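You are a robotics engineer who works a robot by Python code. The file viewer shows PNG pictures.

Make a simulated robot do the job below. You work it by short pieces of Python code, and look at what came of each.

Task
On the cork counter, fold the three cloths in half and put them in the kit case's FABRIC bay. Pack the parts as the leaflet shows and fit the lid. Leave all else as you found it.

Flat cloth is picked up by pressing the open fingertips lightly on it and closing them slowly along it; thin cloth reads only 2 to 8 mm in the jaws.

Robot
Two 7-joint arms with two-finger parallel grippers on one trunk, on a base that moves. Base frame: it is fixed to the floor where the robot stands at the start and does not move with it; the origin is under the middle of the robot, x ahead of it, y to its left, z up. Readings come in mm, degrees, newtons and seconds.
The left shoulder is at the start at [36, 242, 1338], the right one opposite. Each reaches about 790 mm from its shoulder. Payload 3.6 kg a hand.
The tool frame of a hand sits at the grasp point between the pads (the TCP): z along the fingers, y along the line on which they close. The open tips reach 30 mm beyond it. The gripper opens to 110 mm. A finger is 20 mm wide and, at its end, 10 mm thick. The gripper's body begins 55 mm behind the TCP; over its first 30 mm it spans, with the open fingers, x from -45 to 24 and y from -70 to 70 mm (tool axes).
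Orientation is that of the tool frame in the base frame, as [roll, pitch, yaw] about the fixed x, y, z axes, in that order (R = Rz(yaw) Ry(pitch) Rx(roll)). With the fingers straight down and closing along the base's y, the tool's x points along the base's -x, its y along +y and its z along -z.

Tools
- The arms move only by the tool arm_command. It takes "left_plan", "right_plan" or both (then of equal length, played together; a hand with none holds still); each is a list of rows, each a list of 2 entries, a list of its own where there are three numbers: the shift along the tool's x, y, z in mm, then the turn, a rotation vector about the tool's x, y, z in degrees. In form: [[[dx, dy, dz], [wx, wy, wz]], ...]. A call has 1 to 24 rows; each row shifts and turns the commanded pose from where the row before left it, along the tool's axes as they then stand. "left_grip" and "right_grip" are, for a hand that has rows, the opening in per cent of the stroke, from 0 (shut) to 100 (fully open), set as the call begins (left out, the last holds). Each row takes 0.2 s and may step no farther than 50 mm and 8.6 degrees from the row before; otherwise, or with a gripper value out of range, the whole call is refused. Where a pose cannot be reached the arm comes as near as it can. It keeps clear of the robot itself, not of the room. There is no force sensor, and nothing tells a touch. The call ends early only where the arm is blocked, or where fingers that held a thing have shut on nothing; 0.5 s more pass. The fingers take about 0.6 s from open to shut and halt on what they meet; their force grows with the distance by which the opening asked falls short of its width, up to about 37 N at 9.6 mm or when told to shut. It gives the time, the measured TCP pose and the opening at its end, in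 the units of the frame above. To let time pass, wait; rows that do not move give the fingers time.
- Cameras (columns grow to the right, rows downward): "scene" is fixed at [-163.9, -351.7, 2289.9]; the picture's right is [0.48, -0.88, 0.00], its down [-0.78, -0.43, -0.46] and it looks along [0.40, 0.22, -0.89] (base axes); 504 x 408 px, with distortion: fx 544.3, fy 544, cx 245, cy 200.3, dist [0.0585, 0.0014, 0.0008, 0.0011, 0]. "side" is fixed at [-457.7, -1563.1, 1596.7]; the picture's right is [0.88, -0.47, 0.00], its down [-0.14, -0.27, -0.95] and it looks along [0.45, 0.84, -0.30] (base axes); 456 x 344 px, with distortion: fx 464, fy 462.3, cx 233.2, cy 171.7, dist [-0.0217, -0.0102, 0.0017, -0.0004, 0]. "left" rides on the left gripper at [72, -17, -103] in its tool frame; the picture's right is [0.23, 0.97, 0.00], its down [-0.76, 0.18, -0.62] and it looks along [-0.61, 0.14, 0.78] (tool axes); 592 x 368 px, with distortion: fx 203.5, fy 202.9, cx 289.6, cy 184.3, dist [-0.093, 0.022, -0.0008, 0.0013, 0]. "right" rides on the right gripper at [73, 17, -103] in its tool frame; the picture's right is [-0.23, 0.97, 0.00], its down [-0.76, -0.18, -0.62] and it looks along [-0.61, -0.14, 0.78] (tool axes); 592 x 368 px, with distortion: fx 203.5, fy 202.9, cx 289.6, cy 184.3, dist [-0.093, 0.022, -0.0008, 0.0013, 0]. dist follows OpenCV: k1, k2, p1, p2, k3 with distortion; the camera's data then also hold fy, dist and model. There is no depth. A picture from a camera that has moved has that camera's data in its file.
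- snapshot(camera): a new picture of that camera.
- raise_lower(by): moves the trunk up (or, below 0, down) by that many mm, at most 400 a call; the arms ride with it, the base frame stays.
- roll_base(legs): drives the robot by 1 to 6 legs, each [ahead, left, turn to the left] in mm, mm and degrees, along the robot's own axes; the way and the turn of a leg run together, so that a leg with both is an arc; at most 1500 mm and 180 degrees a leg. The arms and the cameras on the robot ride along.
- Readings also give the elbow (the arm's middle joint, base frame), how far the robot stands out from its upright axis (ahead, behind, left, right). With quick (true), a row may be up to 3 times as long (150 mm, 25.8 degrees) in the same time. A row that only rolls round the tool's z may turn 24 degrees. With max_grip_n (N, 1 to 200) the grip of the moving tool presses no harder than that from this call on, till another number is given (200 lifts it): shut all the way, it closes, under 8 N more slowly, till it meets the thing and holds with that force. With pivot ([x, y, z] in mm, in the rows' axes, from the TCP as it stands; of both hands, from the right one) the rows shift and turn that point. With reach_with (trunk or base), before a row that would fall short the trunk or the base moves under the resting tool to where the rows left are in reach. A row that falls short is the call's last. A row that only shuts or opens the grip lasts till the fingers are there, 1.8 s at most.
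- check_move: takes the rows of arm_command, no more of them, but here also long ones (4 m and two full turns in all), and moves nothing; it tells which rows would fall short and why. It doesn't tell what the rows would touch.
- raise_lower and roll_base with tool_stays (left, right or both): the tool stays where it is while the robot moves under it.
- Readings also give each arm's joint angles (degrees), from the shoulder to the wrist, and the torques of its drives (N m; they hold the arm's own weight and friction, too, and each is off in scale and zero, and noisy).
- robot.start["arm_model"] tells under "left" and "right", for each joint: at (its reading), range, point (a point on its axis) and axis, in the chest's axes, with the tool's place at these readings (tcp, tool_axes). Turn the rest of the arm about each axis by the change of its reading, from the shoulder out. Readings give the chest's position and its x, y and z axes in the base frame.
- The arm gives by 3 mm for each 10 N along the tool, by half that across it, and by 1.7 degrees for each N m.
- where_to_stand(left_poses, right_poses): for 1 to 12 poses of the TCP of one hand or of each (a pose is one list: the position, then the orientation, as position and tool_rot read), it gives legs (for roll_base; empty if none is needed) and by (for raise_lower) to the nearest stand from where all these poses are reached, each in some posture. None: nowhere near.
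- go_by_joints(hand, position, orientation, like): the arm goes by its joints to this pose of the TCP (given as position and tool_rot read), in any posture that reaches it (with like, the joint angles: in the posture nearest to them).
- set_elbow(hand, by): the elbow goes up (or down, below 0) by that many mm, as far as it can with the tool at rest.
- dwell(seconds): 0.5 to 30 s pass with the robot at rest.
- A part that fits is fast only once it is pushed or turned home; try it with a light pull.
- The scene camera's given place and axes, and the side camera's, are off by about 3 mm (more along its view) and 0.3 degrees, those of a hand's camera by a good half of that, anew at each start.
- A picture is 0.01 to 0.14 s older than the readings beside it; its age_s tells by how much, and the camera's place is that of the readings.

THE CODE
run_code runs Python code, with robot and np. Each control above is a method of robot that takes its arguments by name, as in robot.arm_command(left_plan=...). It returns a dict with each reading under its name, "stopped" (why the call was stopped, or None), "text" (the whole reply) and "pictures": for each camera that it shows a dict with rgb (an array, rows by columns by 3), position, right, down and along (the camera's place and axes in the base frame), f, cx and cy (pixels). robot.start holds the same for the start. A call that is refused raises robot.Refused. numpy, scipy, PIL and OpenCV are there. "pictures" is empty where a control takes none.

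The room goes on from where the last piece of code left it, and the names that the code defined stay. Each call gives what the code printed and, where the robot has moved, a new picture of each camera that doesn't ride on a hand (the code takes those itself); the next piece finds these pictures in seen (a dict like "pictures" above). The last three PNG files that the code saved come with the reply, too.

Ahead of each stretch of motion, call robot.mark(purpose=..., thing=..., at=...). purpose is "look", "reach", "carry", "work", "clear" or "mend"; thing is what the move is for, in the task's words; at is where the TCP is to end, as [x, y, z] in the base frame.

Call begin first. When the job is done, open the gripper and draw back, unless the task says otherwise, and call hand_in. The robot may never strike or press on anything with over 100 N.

Request:
begin()

```text
The code runs in /workdir/runs/start0.
time: 0.0
left_position: [413.4, -9.6, 1009.1]
left_tool_rot: [179.7, 0.0, -179.7]
left_finger_gap: 110.0
left_joint angles: [57.1, 7.0, -70.4, 87.6, 97.6, -125.6, 115.3]
left_joint torques: [13.63, -3.03, 4.53, 2.66, 0.1, 0.06, 0.03]
left_elbow: [297.1, 251.9, 1163.9]
right_position: [348.1, -469.6, 982.4]
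right_tool_rot: [179.8, 0.3, -179.9]
right_finger_gap: 110.0
right_joint angles: [8.6, 73.5, -23.1, 103.1, -137.9, 92.9, 171.6]
right_joint torques: [6.83, 11.36, 6.53, 1.39, -0.06, -0.01, 0.02]
right_elbow: [74.0, -537.8, 1242.0]
trunk travel left (down, up): [-453.0, 311.0]
robot x, y, heading: [-3.9, 1.2, -0.1]
stands out: [470.0, 270.0, 320.0, 610.0]
chest position: [16.9, -0.3, 1339.0]
chest axes: [[0.9989, 0.0, -0.0461], [0.0, 1.0, 0.0002], [0.0461, -0.0002, 0.9989]]
at 0 s; pictures: scene, side
```

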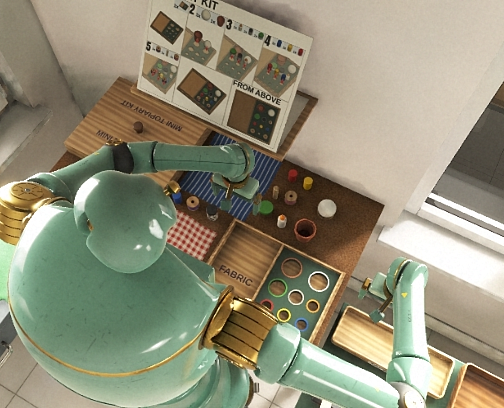

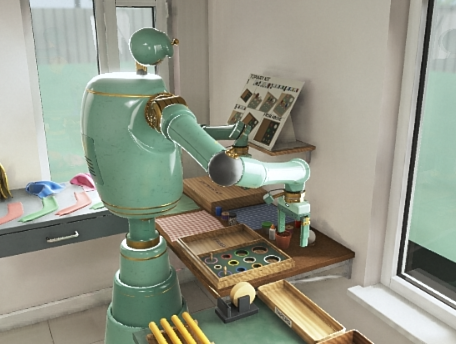

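```python
from PIL import Image
import cv2, json
print(robot.start.keys())
def save(pic,name,s=2,crop=None):
    a=pic['rgb'] if isinstance(pic,dict) else pic
    if crop: a=a[crop[1]:crop[3],crop[0]:crop[2]]
    Image.fromarray(a).resize((int(a.shape[1]*s),int(a.shape[0]*s)),Image.LANCZOS).save(name)
S0=robot.start['pictures']
for k,v in S0.items(): print(k,{a:b for a,b in v.items() if a!='rgb'})
L0=robot.snapshot(camera='left'); R0=robot.snapshot(camera='right')
print(L0.keys())
l0=L0['pictures']['left']; r0=R0['pictures']['right']
print({a:b for a,b in l0.items() if a!='rgb'})
save(S0['scene'],'a.png',3); save(l0,'b.png',2.5); save(r0,'c.png',2.5)
print(robot.start['arm_model'])
```

```text
dict_keys(['stopped', 'text', 'time', 'left_position', 'left_tool_rot', 'left_finger_gap', 'left_joint angles', 'left_joint torques', 'left_elbow', 'right_position', 'right_tool_rot', 'right_finger_gap', 'right_joint angles', 'right_joint torques', 'right_elbow', 'trunk travel left (down, up)', 'robot x, y, heading', 'stands out', 'chest position', 'chest axes', 'pictures', 'arm_model'])
scene {'position': array([-163.9, -351.7, 2289.9]), 'right': array([ 0.4789, -0.8779,  0.    ]), 'down': array([-0.7801, -0.4255, -0.4587]), 'along': array([ 0.4027,  0.2197, -0.8886]), 'f': 544.3, 'cx': 245.0, 'cy': 200.3, 'fy': 544.0, 'dist': array([0.0585, 0.0014, 0.0008, 0.0011, 0.    ]), 'model': 'radial', 'age_s': 0.097}
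right {'position': array([ 276.1, -453.7, 1085.6]), 'right': array([0.2244, 0.9745, 0.0043]), 'down': array([ 0.7593, -0.1776,  0.626 ]), 'along': array([ 0.6108, -0.1371, -0.7798]), 'f': 203.5, 'cx': 289.6, 'cy': 184.3, 'fy': 202.9, 'dist': array([-0.093 ,  0.022 , -0.0008,  0.0013,  0.    ]), 'model': 'radial', 'age_s': 0.032}
left {'position': array([ 341.7,  -28.1, 1112.7]), 'right': array([-0.2323,  0.9726,  0.0062]), 'down': array([0.761 , 0.1777, 0.6239]), 'along': array([ 0.6057,  0.1497, -0.7815]), 'f': 203.5, 'cx': 289.6, 'cy': 184.3, 'fy': 202.9, 'dist': array([-0.093 ,  0.022 , -0.0008,  0.0013,  0.    ]), 'model': 'radial', 'age_s': 0.019}
side {'position': array([ -457.7, -1563.1,  1596.7]), 'right': array([ 0.8803, -0.4745,  0.    ]), 'down': array([-0.1432, -0.2656, -0.9534]), 'along': array([ 0.4524,  0.8392, -0.3017]), 'f': 464.0, 'cx': 233.2, 'cy': 171.7, 'fy': 462.3, 'dist': array([-0.0217, -0.0102,  0.0017, -0.0004,  0.    ]), 'model': 'radial', 'age_s': 0.063}
dict_keys(['stopped', 'text', 'taken', 'pictures'])
{'position': array([ 341.7,  -28.1, 1112.7]), 'right': array([-0.2323,  0.9726,  0.0062]), 'down': array([0.761 , 0.1777, 0.6239]), 'along': array([ 0.6057,  0.1497, -0.7815]), 'f': 203.5, 'cx': 289.6, 'cy': 184.3, 'fy': 202.9, 'dist': array([-0.093 ,  0.022 , -0.0008,  0.0013,  0.    ]), 'model': 'radial', 'age_s': 0.019}
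{'left': {'at': [57.09, 6.99, -70.43, 87.56, 97.57, -125.61, 115.33], 'range': [[-66.0, 170.0], [-23.0, 147.0], [-147.0, 147.0], [2.0, 144.0], [-164.0, 164.0], [-164.0, 164.0], [-172.0, 172.0]], 'point': [[19.5, 174.0, 0.2], [19.5, 242.0, 0.2], [97.5, 253.4, -50.3], [287.7, 252.7, -161.6], [340.5, 171.8, -159.5], [401.9, -10.2, -121.1], [404.4, -9.9, -176.0]], 'axis': [[0.0, -1.0, 0.0002], [0.543, 0.0002, 0.8398], [-0.8335, -0.1216, 0.5389], [-0.4774, -0.3326, -0.8133], [-0.3134, 0.9292, -0.196], [-0.807, 0.3642, 0.4649], [-0.0469, -0.0056, 0.9989]], 'slides': [False, False, False, False, False, False, False], 'tcp': [410.8, -9.1, -310.9], 'tool_axes': [[-0.9989, -0.0045, -0.0469], [-0.0047, 1.0, 0.0054], [0.0469, 0.0056, -0.9989]]}, 'right': {'at': [8.65, 73.48, -23.11, 103.14, -137.94, 92.89, 171.62], 'range': [[-66.0, 170.0], [-23.0, 147.0], [-147.0, 147.0], [2.0, 144.0], [-164.0, 164.0], [-164.0, 164.0], [-172.0, 172.0]], 'point': [[19.5, -173.4, 0.3], [19.5, -241.4, 0.3], [23.5, -331.2, -26.0], [61.0, -537.3, -94.1], [154.4, -533.7, -118.7], [336.8, -469.7, -150.7], [339.6, -469.6, -205.6]], 'axis': [[0.0, -1.0, 0.0002], [-0.9886, 0.0, -0.1507], [0.0428, -0.9588, -0.2809], [0.255, -0.2613, 0.931], [0.9309, 0.3266, -0.1634], [0.15, 0.8583, -0.4908], [0.052, 0.0026, -0.9986]], 'slides': [False, False, False, False, False, False, False], 'tcp': [346.6, -469.2, -340.4], 'tool_axes': [[-0.9986, -0.0022, -0.052], [-0.0024, 1.0, 0.0025], [0.052, 0.0026, -0.9986]]}}
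at 0 s; pictures: a.png, b.png, c.png
```

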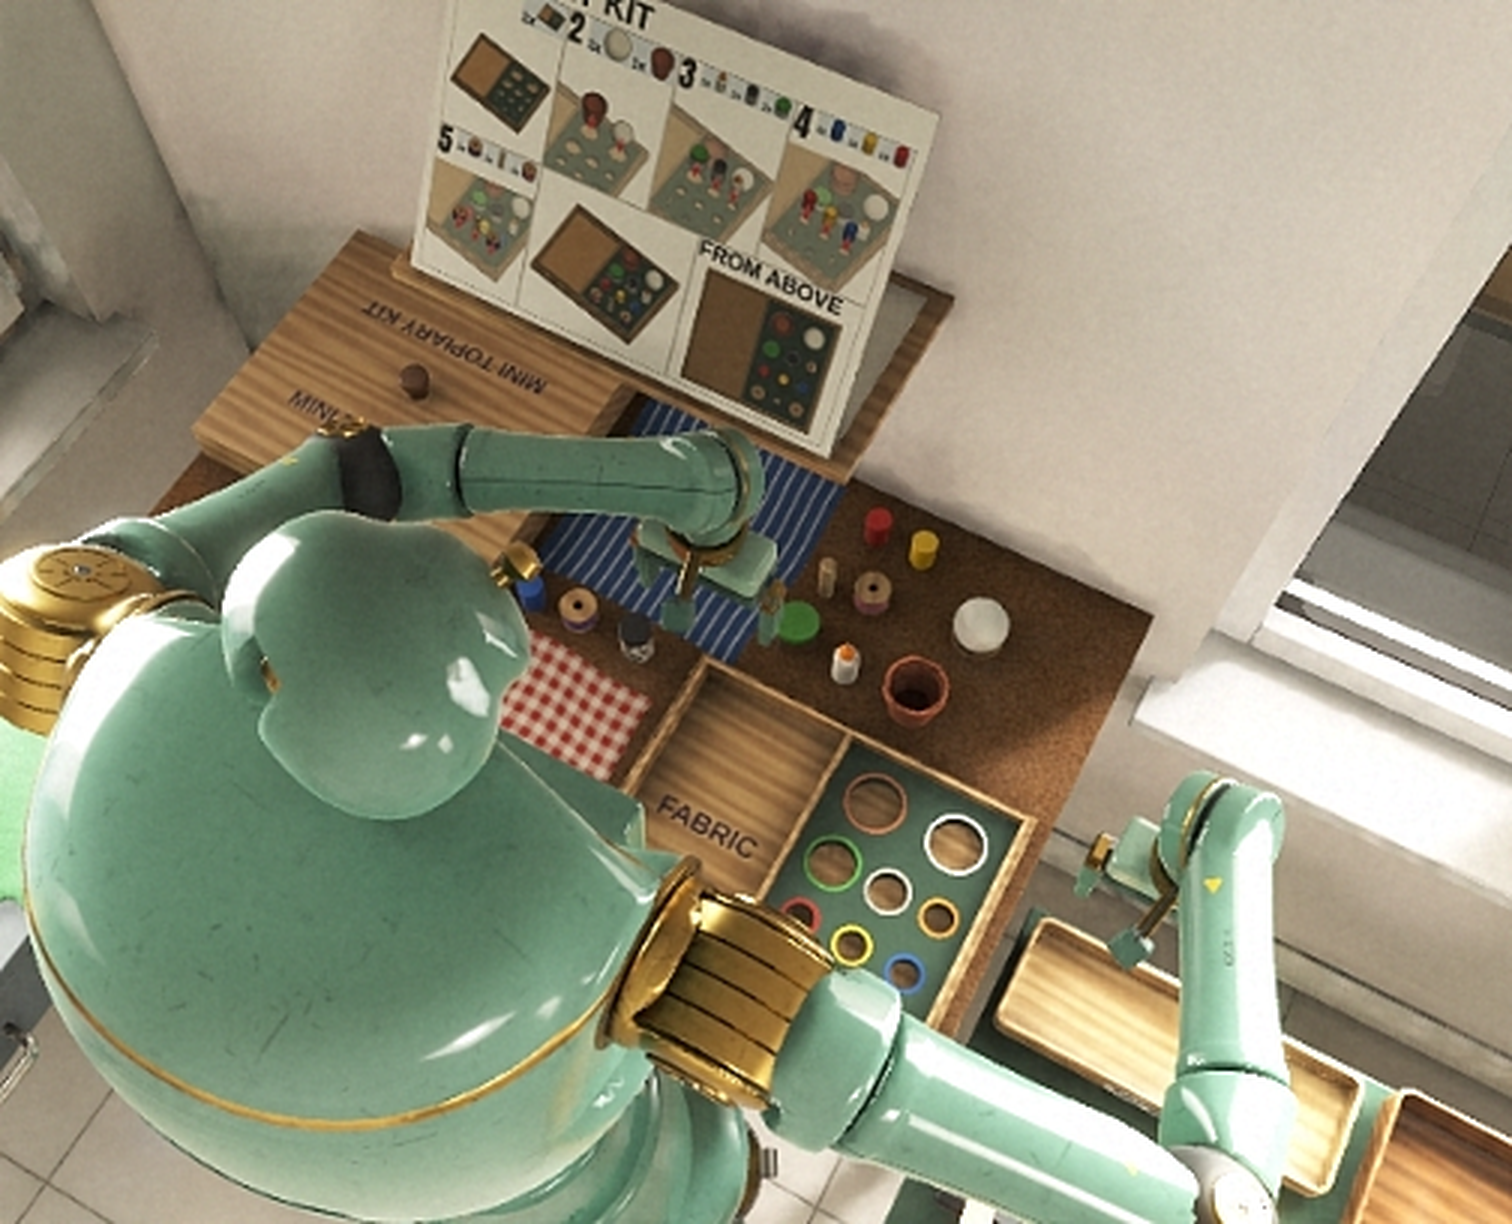

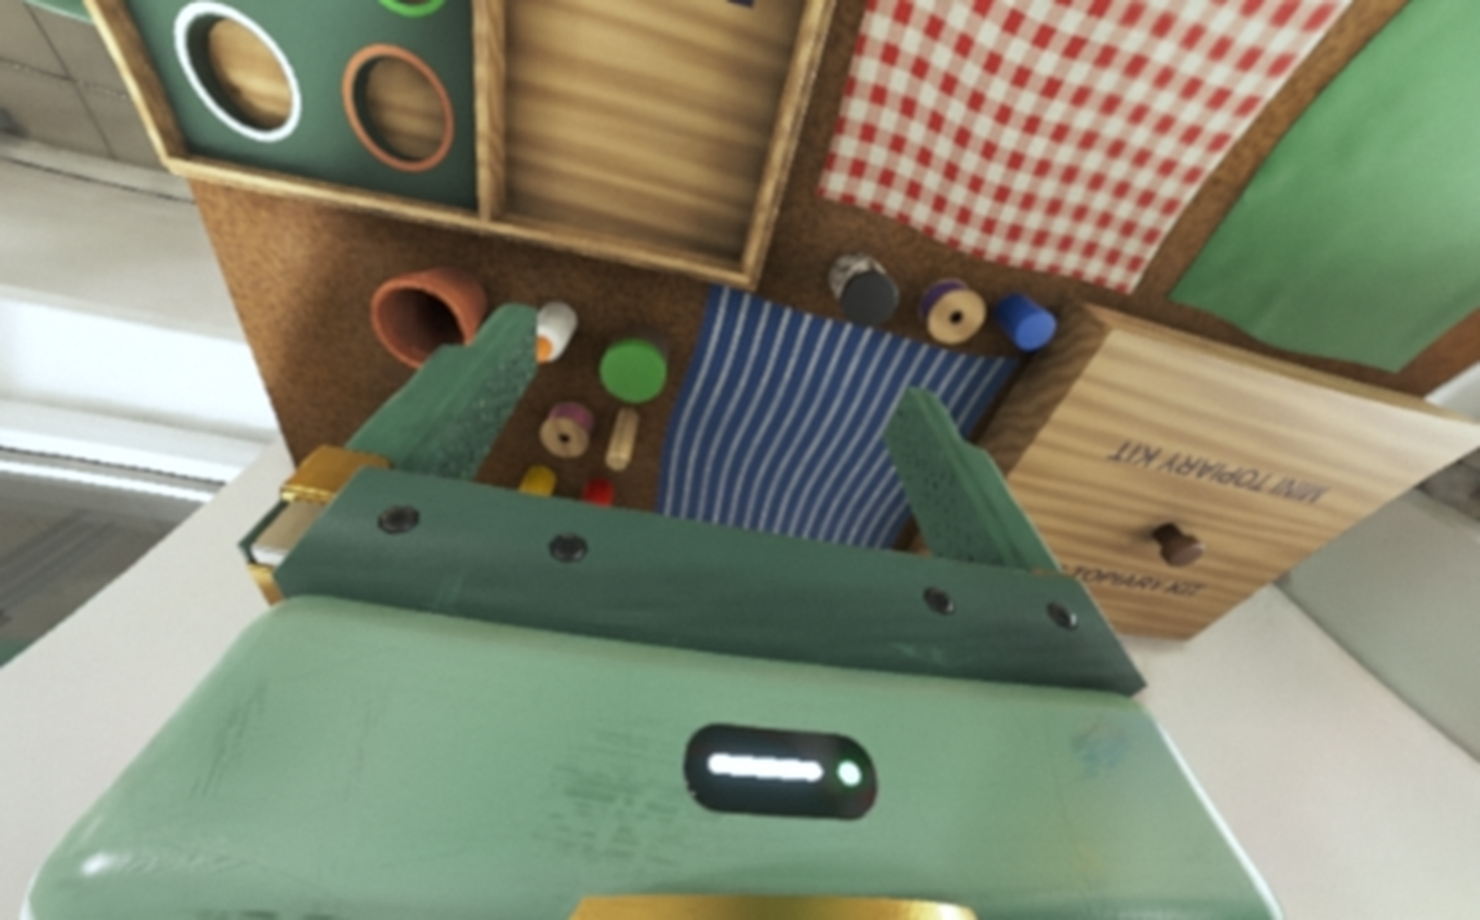

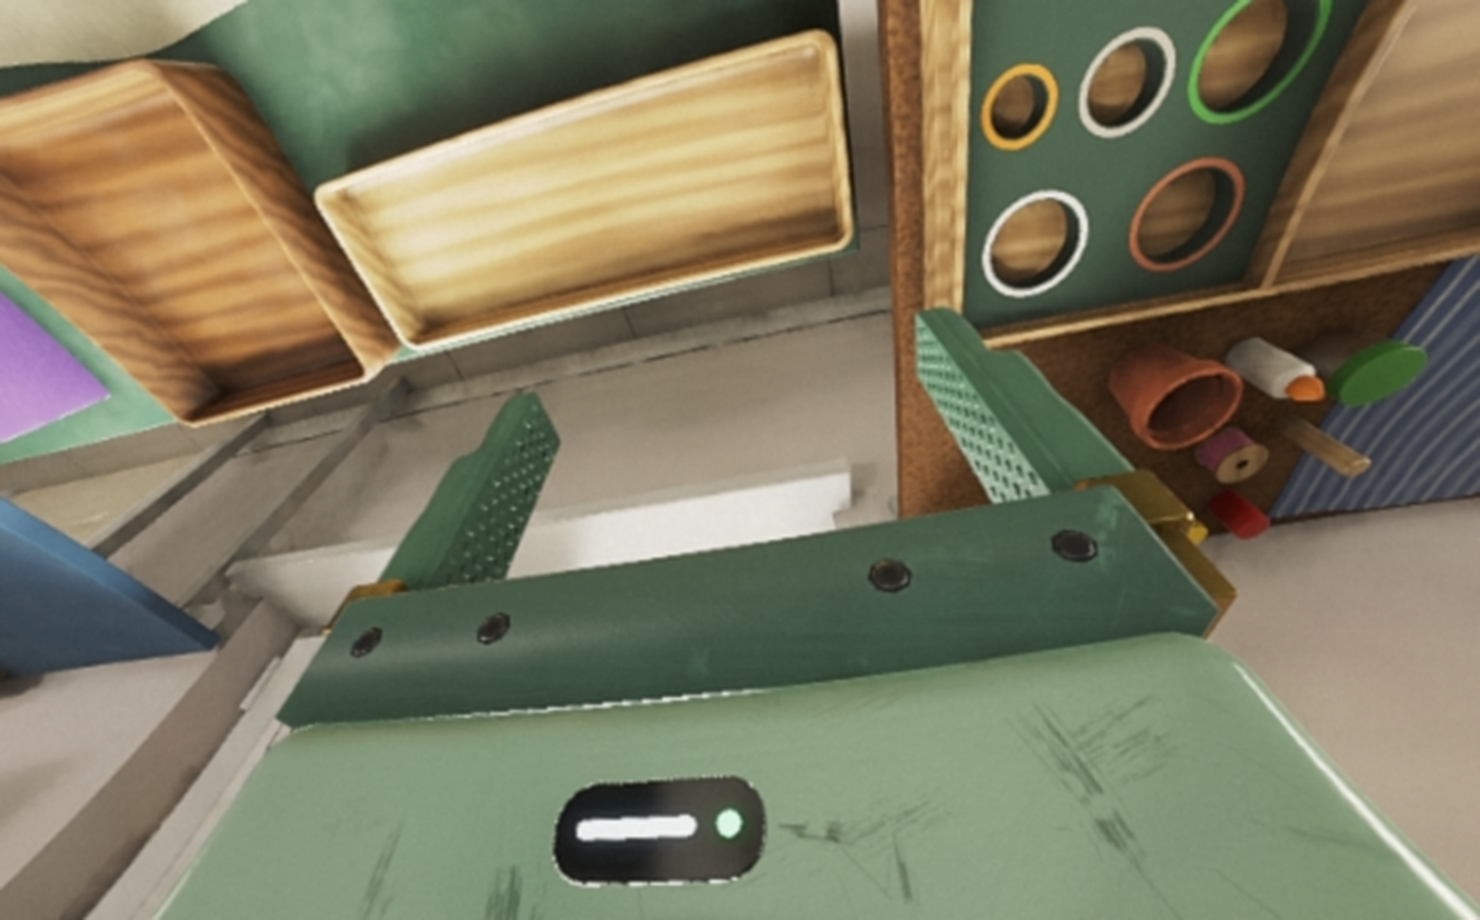

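```python
save(S0['scene'],'a.png',8,(130,0,325,160)); save(S0['side'],'b.png',5,(140,60,370,330)); save(S0['scene'],'c.png',7,(160,140,390,360))
```

```text
at 0 s; pictures: a.png, b.png, c.png
```

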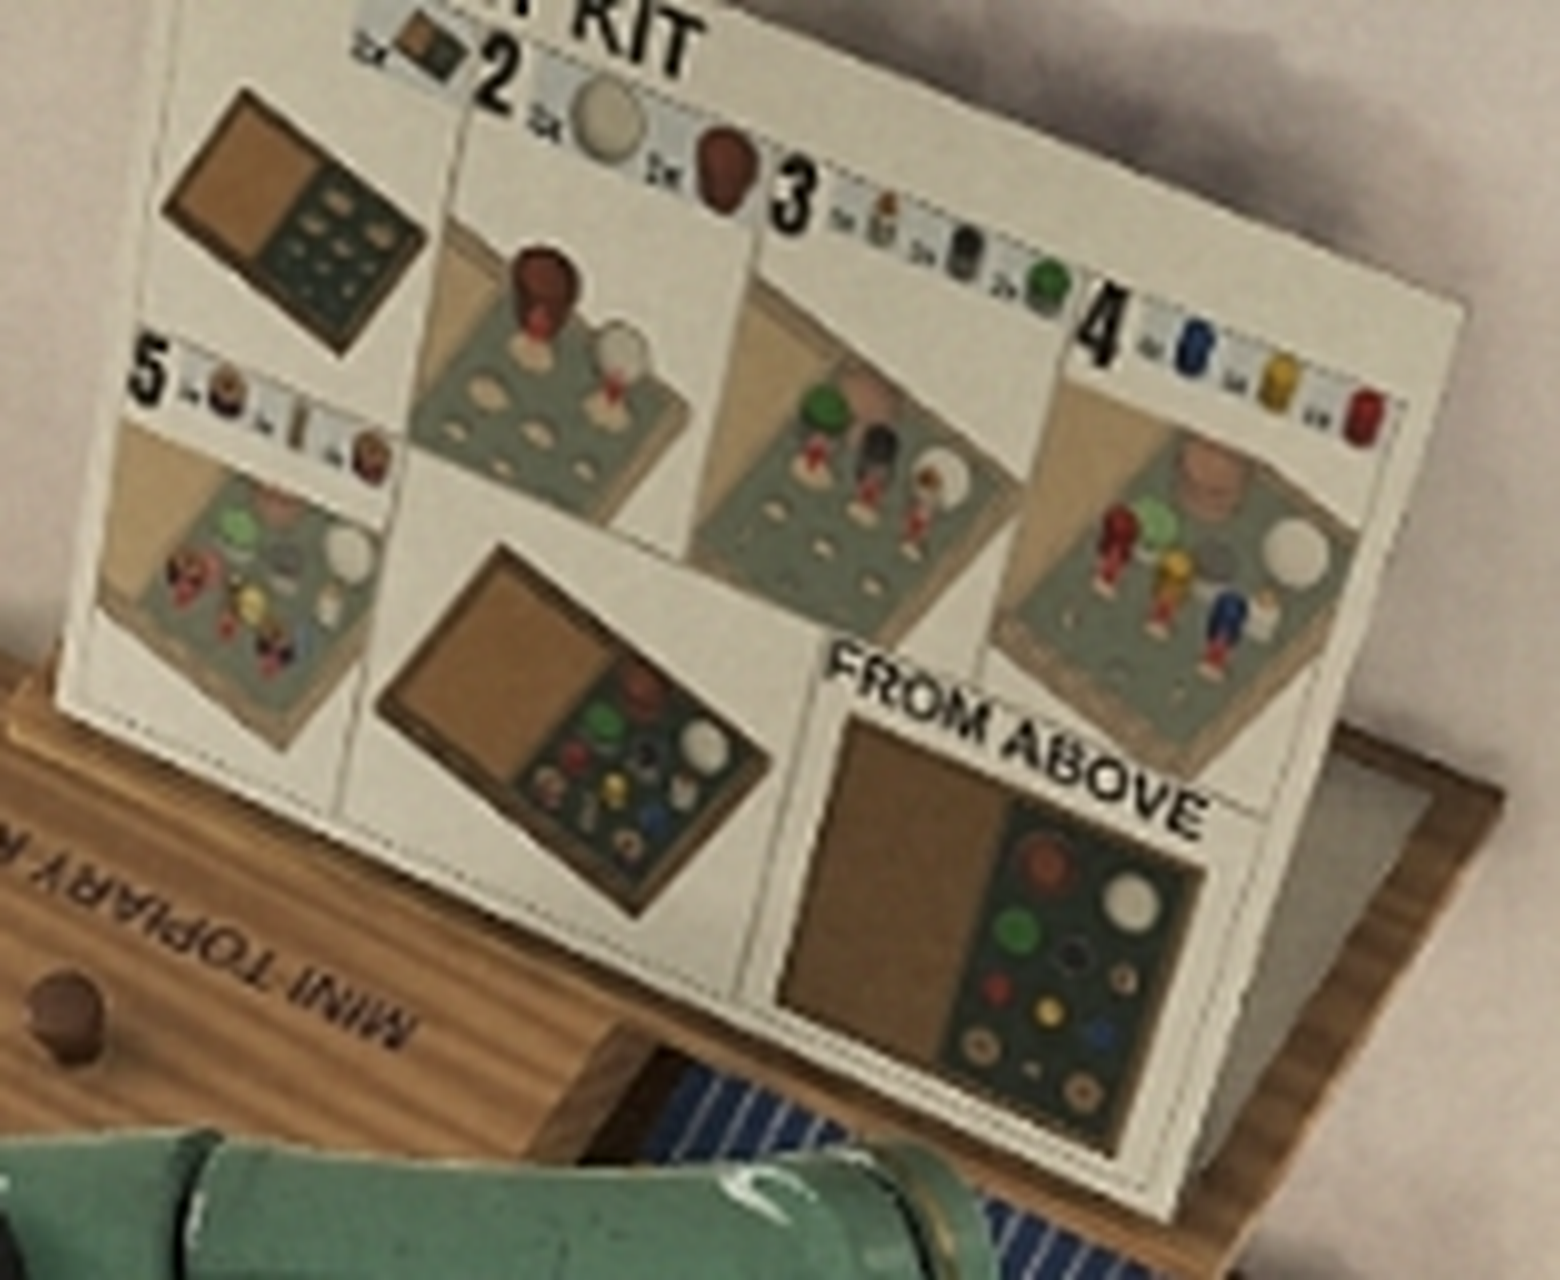

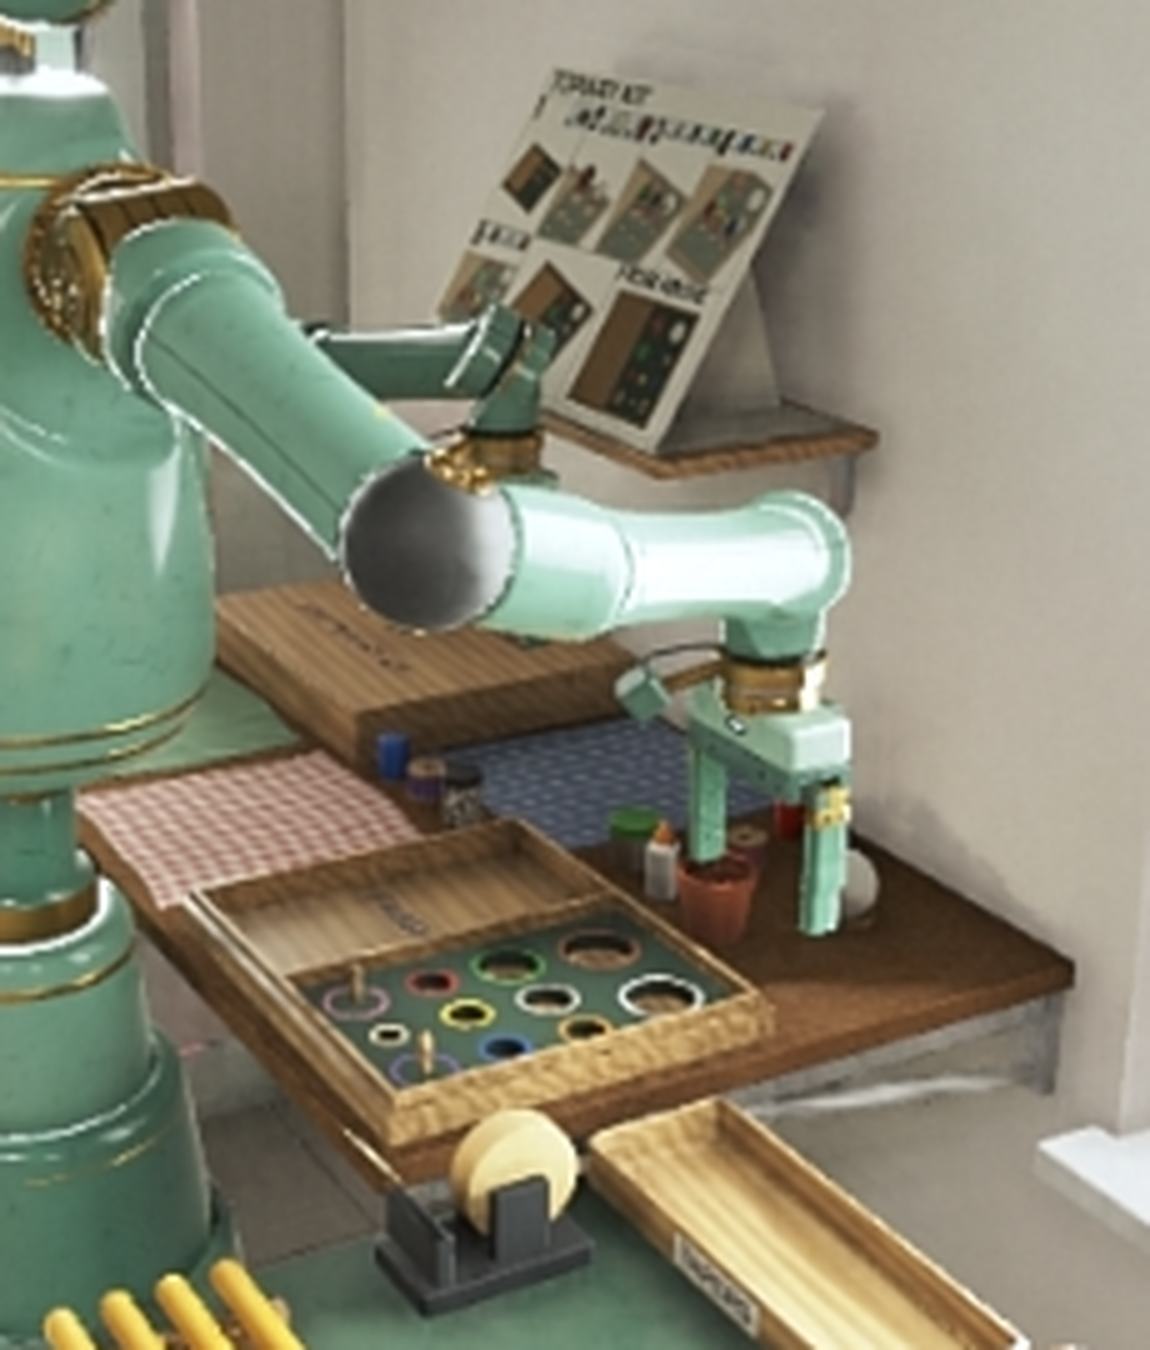

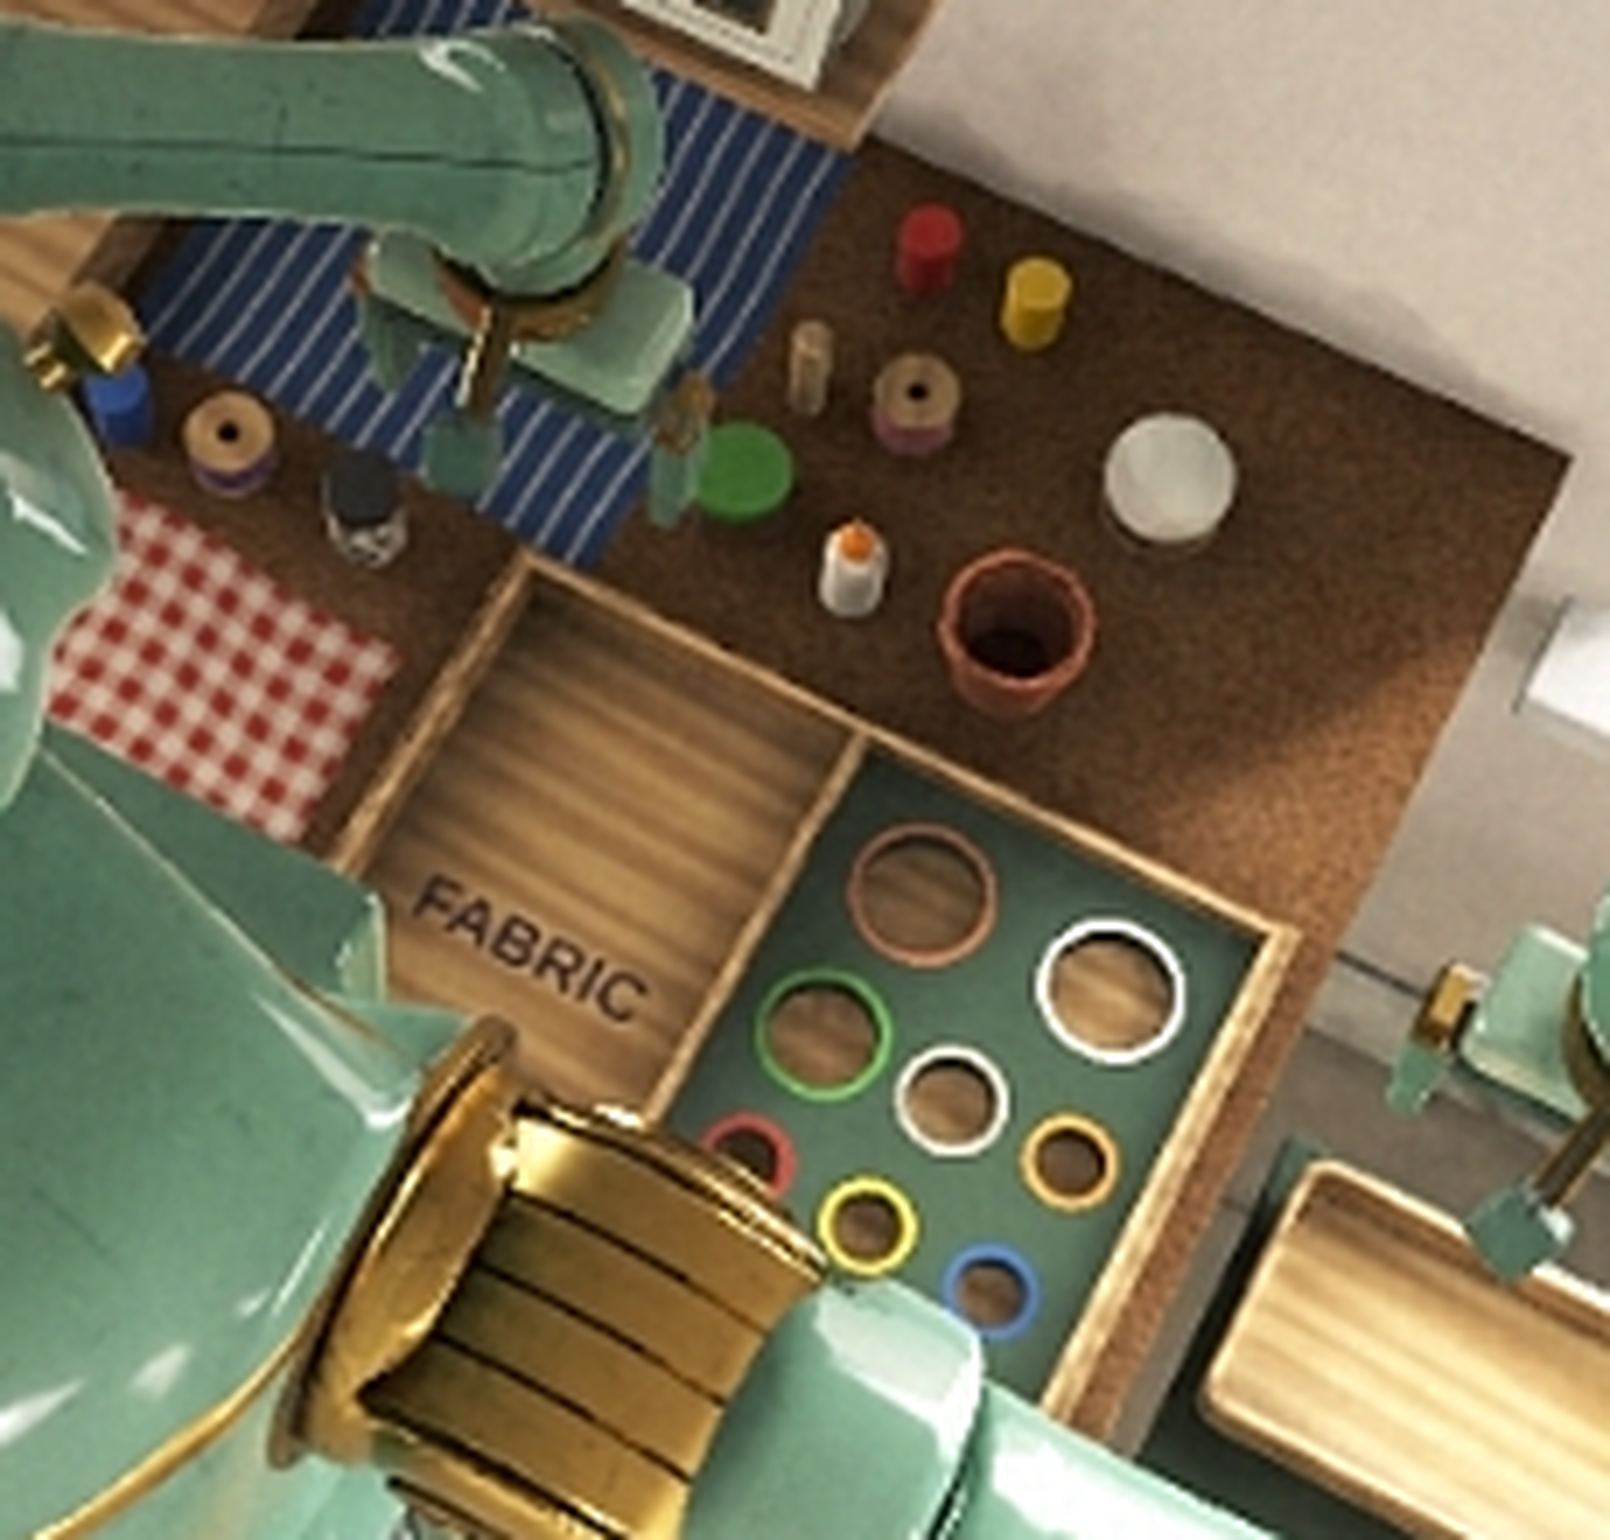

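```python
from scipy.spatial.transform import Rotation as Rot
from scipy.optimize import least_squares
def Kof(p): return np.array([[p['f'],0,p['cx']],[0,p['fy'],p['cy']],[0,0,1.]])
def Rof(p):
    M=np.array([p['right'],p['down'],p['along']],float); u,s,vt=np.linalg.svd(M); return u@vt
def proj(p,X):
    X=np.atleast_2d(np.array(X,float)); c=(X-p['position'])@Rof(p).T
    x=c[:,0]/c[:,2]; y=c[:,1]/c[:,2]; k1,k2,p1,p2,k3=p['dist']; r2=x*x+y*y
    f=1+k1*r2+k2*r2*r2+k3*r2**3
    xd=x*f+2*p1*x*y+p2*(r2+2*x*x); yd=y*f+p1*(r2+2*y*y)+2*p2*x*y
    return np.stack([p['f']*xd+p['cx'],p['fy']*yd+p['cy']],1)
def ray(p,uv):
    uv=np.array(uv,float).reshape(-1,1,2)
    n=cv2.undistortPointsIter(uv,Kof(p),np.array(p['dist']),None,None,(3,100,1e-9)).reshape(-1,2)
    d=np.c_[n,np.ones(len(n))]@Rof(p); return d/np.linalg.norm(d,axis=1)[:,None]
def onz(p,uv,z):
    d=ray(p,uv); t=(z-p['position'][2])/d[:,2]; r=p['position']+d*t[:,None]
    return r[0] if len(r)==1 else r
def tri(*obs):
    A=np.zeros((3,3));b=np.zeros(3)
    for p,uv in obs:
        d=ray(p,uv)[0]; w=1/p['f']; M=np.eye(3)-np.outer(d,d); A+=M;b+=M@p['position']
    X=np.linalg.solve(A,b)
    r=least_squares(lambda X:np.concatenate([proj(p,X)[0]-uv for p,uv in obs]),X)
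    return r.x.round(1),r.fun.round(1)
def px(u,v,s,o=(0,0)): return np.array([(u+.5)/s-.5+o[0],(v+.5)/s-.5+o[1]])
sc=S0['scene'];sd=S0['side']
C=lambda u,v:(sc,px(u,v,7,(160,140)))
D=lambda u,v:(sd,px(u,v,5,(140,60)))
Lp=lambda u,v:(l0,px(u,v,2.5))
Rp=lambda u,v:(r0,px(u,v,2.5))
pts={'ring pot':[C(922,895),D(598,947),Lp(398,107),Rp(1187,214)],
'ring ball':[C(1111,990),D(660,995),Lp(237,70),Rp(1035,243)],
'ring green':[C(824,1034),D(508,964)],
'ring white':[C(951,1100),D(547,998),Rp(1127,81)],
'ring or':[C(1070,1161),D(586,1028),Rp(1020,106)],
'ring y':[C(867,1225),D(467,1013)],
'ring b':[C(991,1292),D(506,1047)],
'case FL':[C(527,553),D(520,818),Lp(752,288)],
'case FR':[C(1300,932),D(772,1000),Lp(168,170)],
'counter FR':[C(1573,457),D(1075,962)],
'gingham FR':[C(403,655),Lp(820,193),D(425,835)],
'green top':[C(742,470),Lp(633,370),Rp(1381,373),D(636,820)],
'dark top':[C(362,487),Lp(868,298),D(462,772)],
'spool1 top':[C(229,431),Lp(956,317),D(427,765)],
'spool2 top':[C(917,391),Lp(564,438),Rp(1242,464)],
'blue top':[C(115,385),Lp(1035,330),D(393,738)],
'pot top':[C(1018,622),Rp(1192,409),D(718,868)],
'glue top':[C(856,535),Rp(1320,392),D(664,822)],
'dowel top':[C(812,335),Lp(617,460),Rp(1360,467)],
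'ball':[C(1170,478),D(848,882)],
'knob top':[(sc,px(415,376,3)),Lp(1187,550)],
}
for k,v in pts.items(): print(k,*tri(*v))
```

```text
ring pot [ 393.  -202.5  781.2] [ 0.1 -0.9  1.  -0.5 -0.1  0.2 -0.2 -1. ]
ring ball [ 393.3 -290.4  779.5] [ 0.4 -0.6  1.2 -0.1 -0.1  0.3  0.1 -1.1]
ring green [ 316.2 -194.6  780.4] [-0.3  0.2  0.5 -0.1]
ring white [ 319.4 -251.4  777.6] [-0.2 -0.6  1.  -0.1 -0.2 -0.4]
ring or [ 320.2 -305.5  777.7] [ 0.1 -0.6  1.1  0.2  0.  -0.5]
ring y [ 253.8 -245.6  779.7] [-0.3  0.3  0.5 -0.1]
ring b [ 254.1 -301.   779.2] [-0.2  0.2  0.3 -0.1]
case FL [448.   17.5 789.4] [-0.  -0.6  0.7 -0.1  0.1 -0.5]
case FR [ 452.7 -345.6  784.3] [-0.5 -1.2  1.   0.4 -0.1 -0.6]
counter FR [ 724.3 -364.1  758.7] [-0.2  0.2  0.3 -0.2]
gingham FR [384.4  44.6 775.7] [-0.2 -0.5  0.7 -1.   3.5  0.1]
green top [521.3 -49.1 801.9] [-0.1 -0.1 -0.5  1.3 -0.2 -1.8  0.5 -0.9]
dark top [430.9  86.8 809.4] [ 0.7  0.6  0.7 -0.   1.   0. ]
spool1 top [435.  159.7 787.1] [0.4 0.6 0.7 0.1 1.2 0.3]
spool2 top [602.  -96.7 789. ] [ 0.3 -0.7 -0.7  1.3  0.  -2. ]
blue top [427.2 214.1 794.9] [0.2 0.6 0.5 0.2 1.  0.4]
pot top [ 509.5 -189.3  818.9] [ 0.8 -1.  -0.1 -1.2  0.7 -1.2]
glue top [ 509.9 -112.   825.1] [ 0.8 -0.9  0.1 -1.   0.9 -0.4]
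dowel top [584.8 -50.2 826.2] [ 0.1 -0.5 -0.8  1.9 -0.  -2.3]
ball [ 615.1 -213.9  787.7] [ 0.2 -0.1 -0.3  0.1]
knob top [560.7 439.6 841.2] [-1.2  1.4 -0.6  1.1]
at 0 s; pictures: none, as the robot has not moved
```

```python
from PIL import ImageDraw
def ortho(p,z,xr,yr,s=1.5,grid=50,name=None,marks=()):
    # up = +x, left = +y
    xs=xr[1]-(np.arange(int((xr[1]-xr[0])*s))+.5)/s; ys=yr[1]-(np.arange(int((yr[1]-yr[0])*s))+.5)/s
    Y,X=np.meshgrid(ys,xs); P=np.c_[X.ravel(),Y.ravel(),np.full(X.size,z)]
    uv=proj(p,P); c=(P-p['position'])@Rof(p).T
    bad=(c[:,2]<=1)|((c[:,0]**2+c[:,1]**2)/c[:,2]**2>5)
    uv[bad]=-10
    im=cv2.remap(p['rgb'],uv[:,0].reshape(X.shape).astype('f4'),uv[:,1].reshape(X.shape).astype('f4'),cv2.INTER_CUBIC)
    I=Image.fromarray(im); d=ImageDraw.Draw(I,'RGBA')
    if grid:
        for x in np.arange(np.ceil(xr[0]/grid)*grid,xr[1],grid):
            v=(xr[1]-x)*s; d.line([(0,v),(I.width,v)],fill=(255,255,0,70)); d.text((2,v-11),str(int(x)),fill=(255,255,0,255))
        for y in np.arange(np.ceil(yr[0]/grid)*grid,yr[1],grid):
            u=(yr[1]-y)*s; d.line([(u,0),(u,I.height)],fill=(255,255,0,70)); d.text((u+2,2),str(int(y)),fill=(255,255,0,255))
    for m in marks:
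        u=(yr[1]-m[1])*s; v=(xr[1]-m[0])*s
        d.line([(u-5,v),(u+5,v)],fill=(255,0,255,255)); d.line([(u,v-5),(u,v+5)],fill=(255,0,255,255))
        if len(m)>2: d.ellipse([u-m[2]*s,v-m[2]*s,u+m[2]*s,v+m[2]*s],outline=(255,0,255,255))
    if name: I.save(name)
    return I
ortho(sc,755,(80,780),(-420,700),1.4,name='a.png'); ortho(l0,755,(80,780),(-420,700),1.4,name='b.png'); ortho(sd,755,(80,780),(-420,700),1.4,name='c.png')
```

```text
at 0 s; pictures: a.png, b.png, c.png
```

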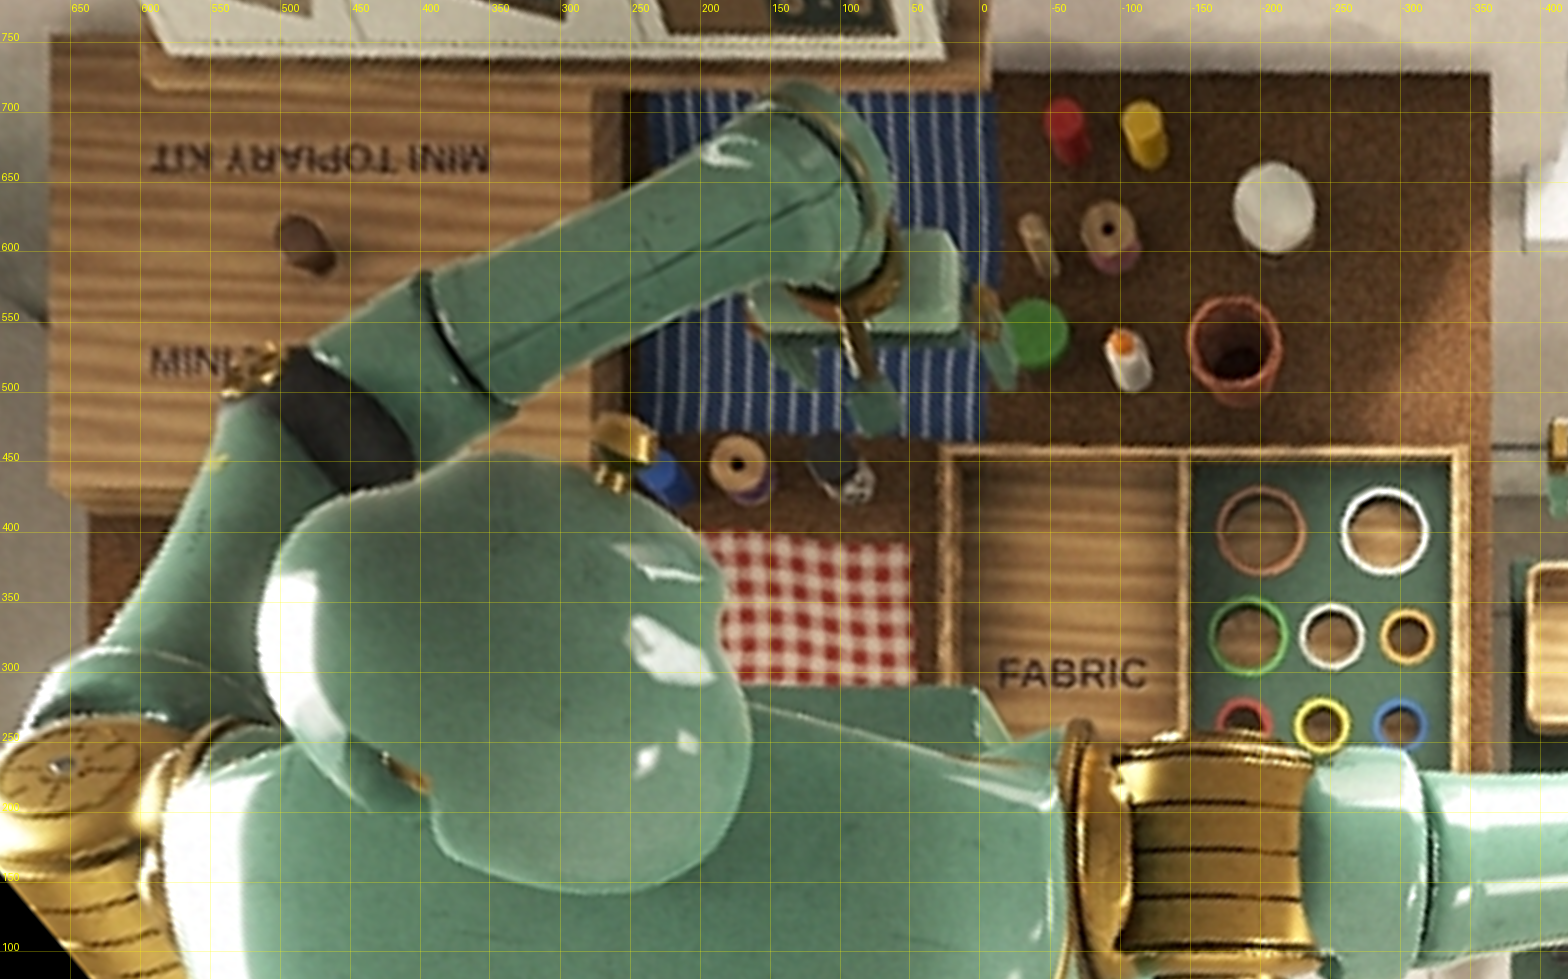

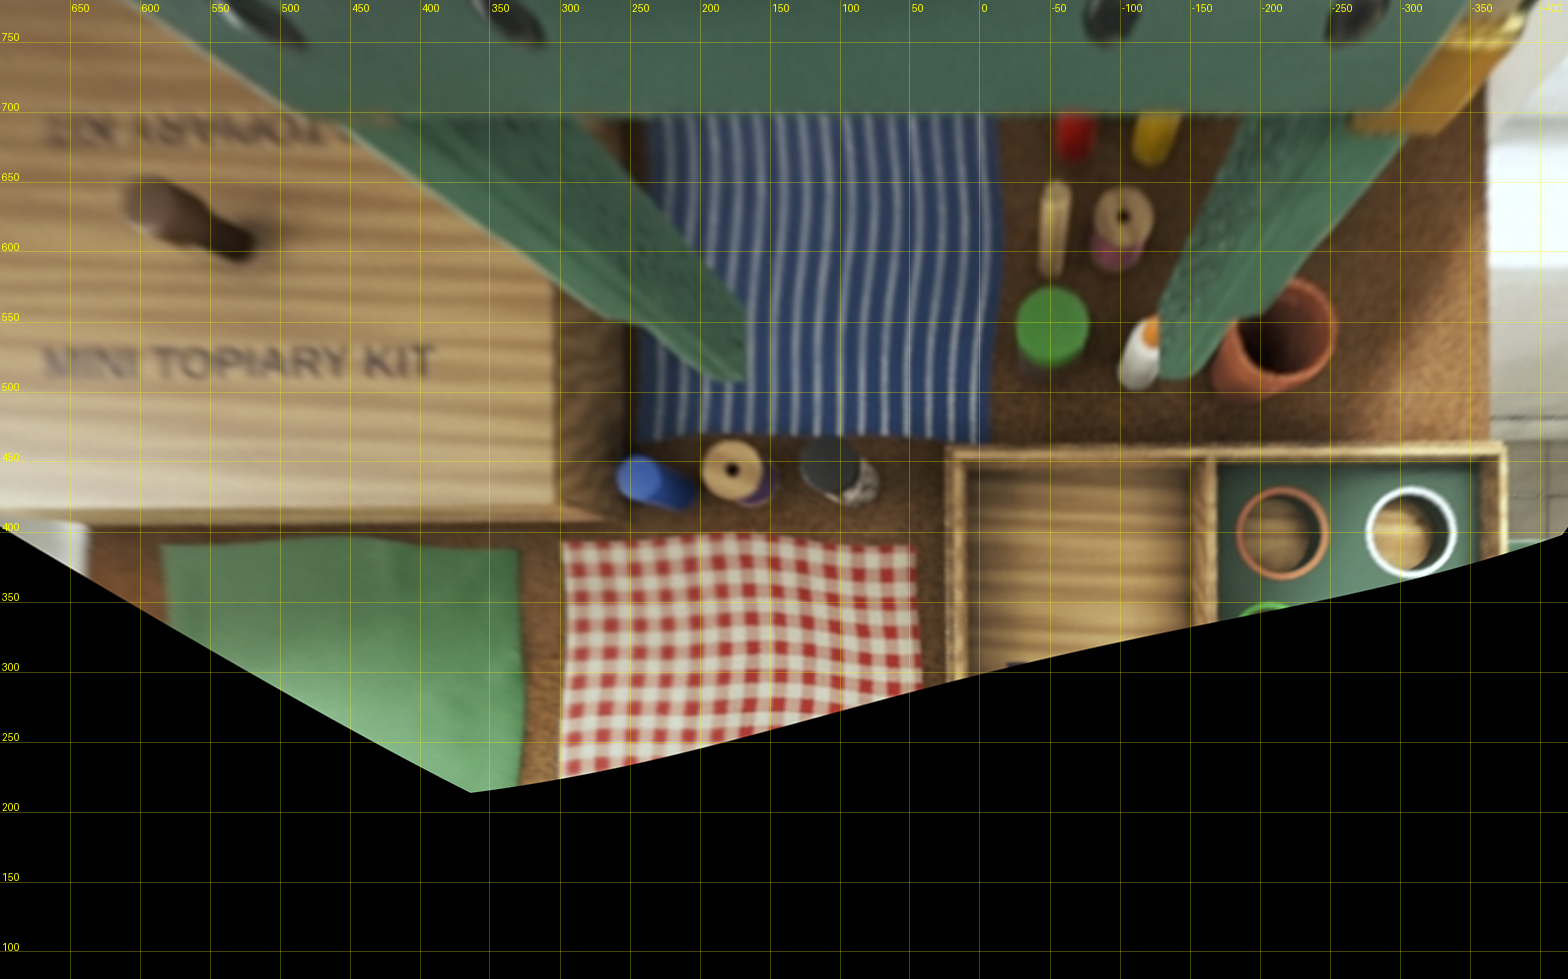

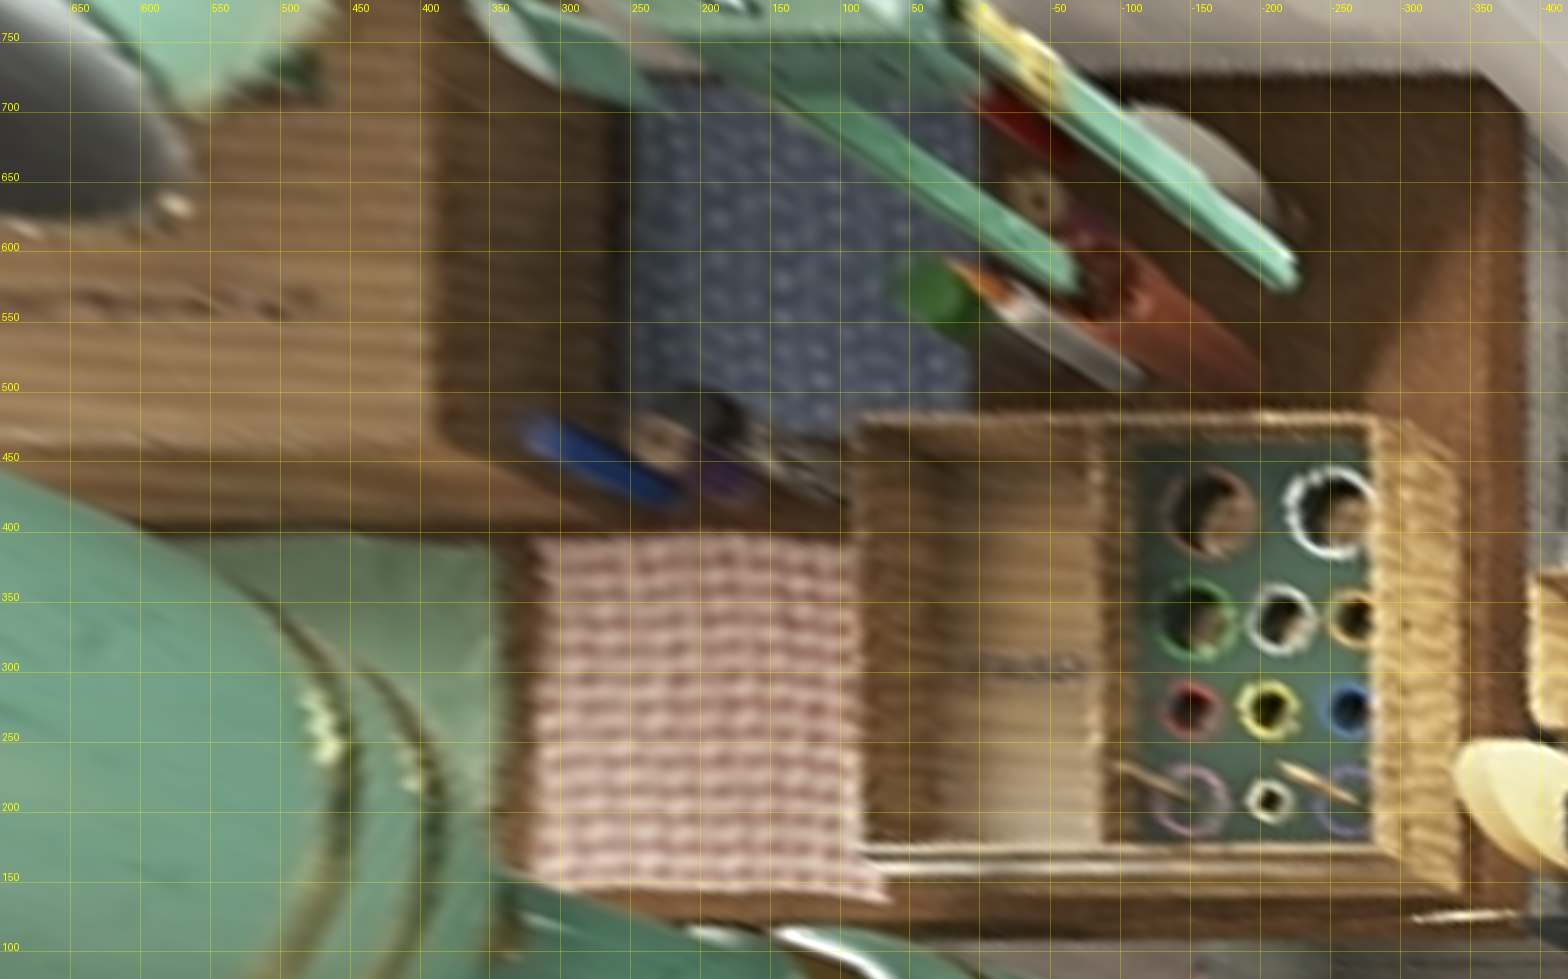

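```python
Sc=lambda u,v:(sc,px(u,v,3))
A8=lambda u,v:(sc,px(u,v,8,(130,0)))
pts={'shelf FR':[Sc(848,476),D(660,462)],'shelf BR':[Sc(953,297),D(878,430)],
'leaf BR':[A8(1172,1222),D(652,455)],'leaf TR':[A8(1470,305),D(826,108)],
'lid top near right':[Lp(1112,328),D(357,712)],
'lid top near left':[Sc(192,430),D(180,600)],
}
for k,v in pts.items(): print(k,*tri(*v))
print(onz(sc,px(392,270,3),1085),onz(sc,px(848,476,3),1085))
save(sd,'a.png',9,(160,150,330,310)); save(sd,'b.png',3)
```

```text
shelf FR [ 512.4  -88.2 1123. ] [-0.5  0.4  0.9 -0.4]
shelf BR [ 725.   -85.9 1121.8] [-0.1  0.1  0.2 -0.1]
leaf BR [ 520.4  -66.1 1122.9] [-0.6  0.5  1.1 -0.5]
leaf TR [ 669.4  -67.6 1387.1] [ 0.  -0.  -0.1  0. ]
lid top near right [407.3 250.8 812.5] [ 0.2 -0.1  0.8  0.2]
lid top near left [397.5 619.5 820.9] [-1.8  1.7  4.1 -0.8]
[ 533.02462974  390.53422686 1085.        ] [ 536.04790895  -80.10428428 1085.        ]
at 0 s; pictures: a.png, b.png
```

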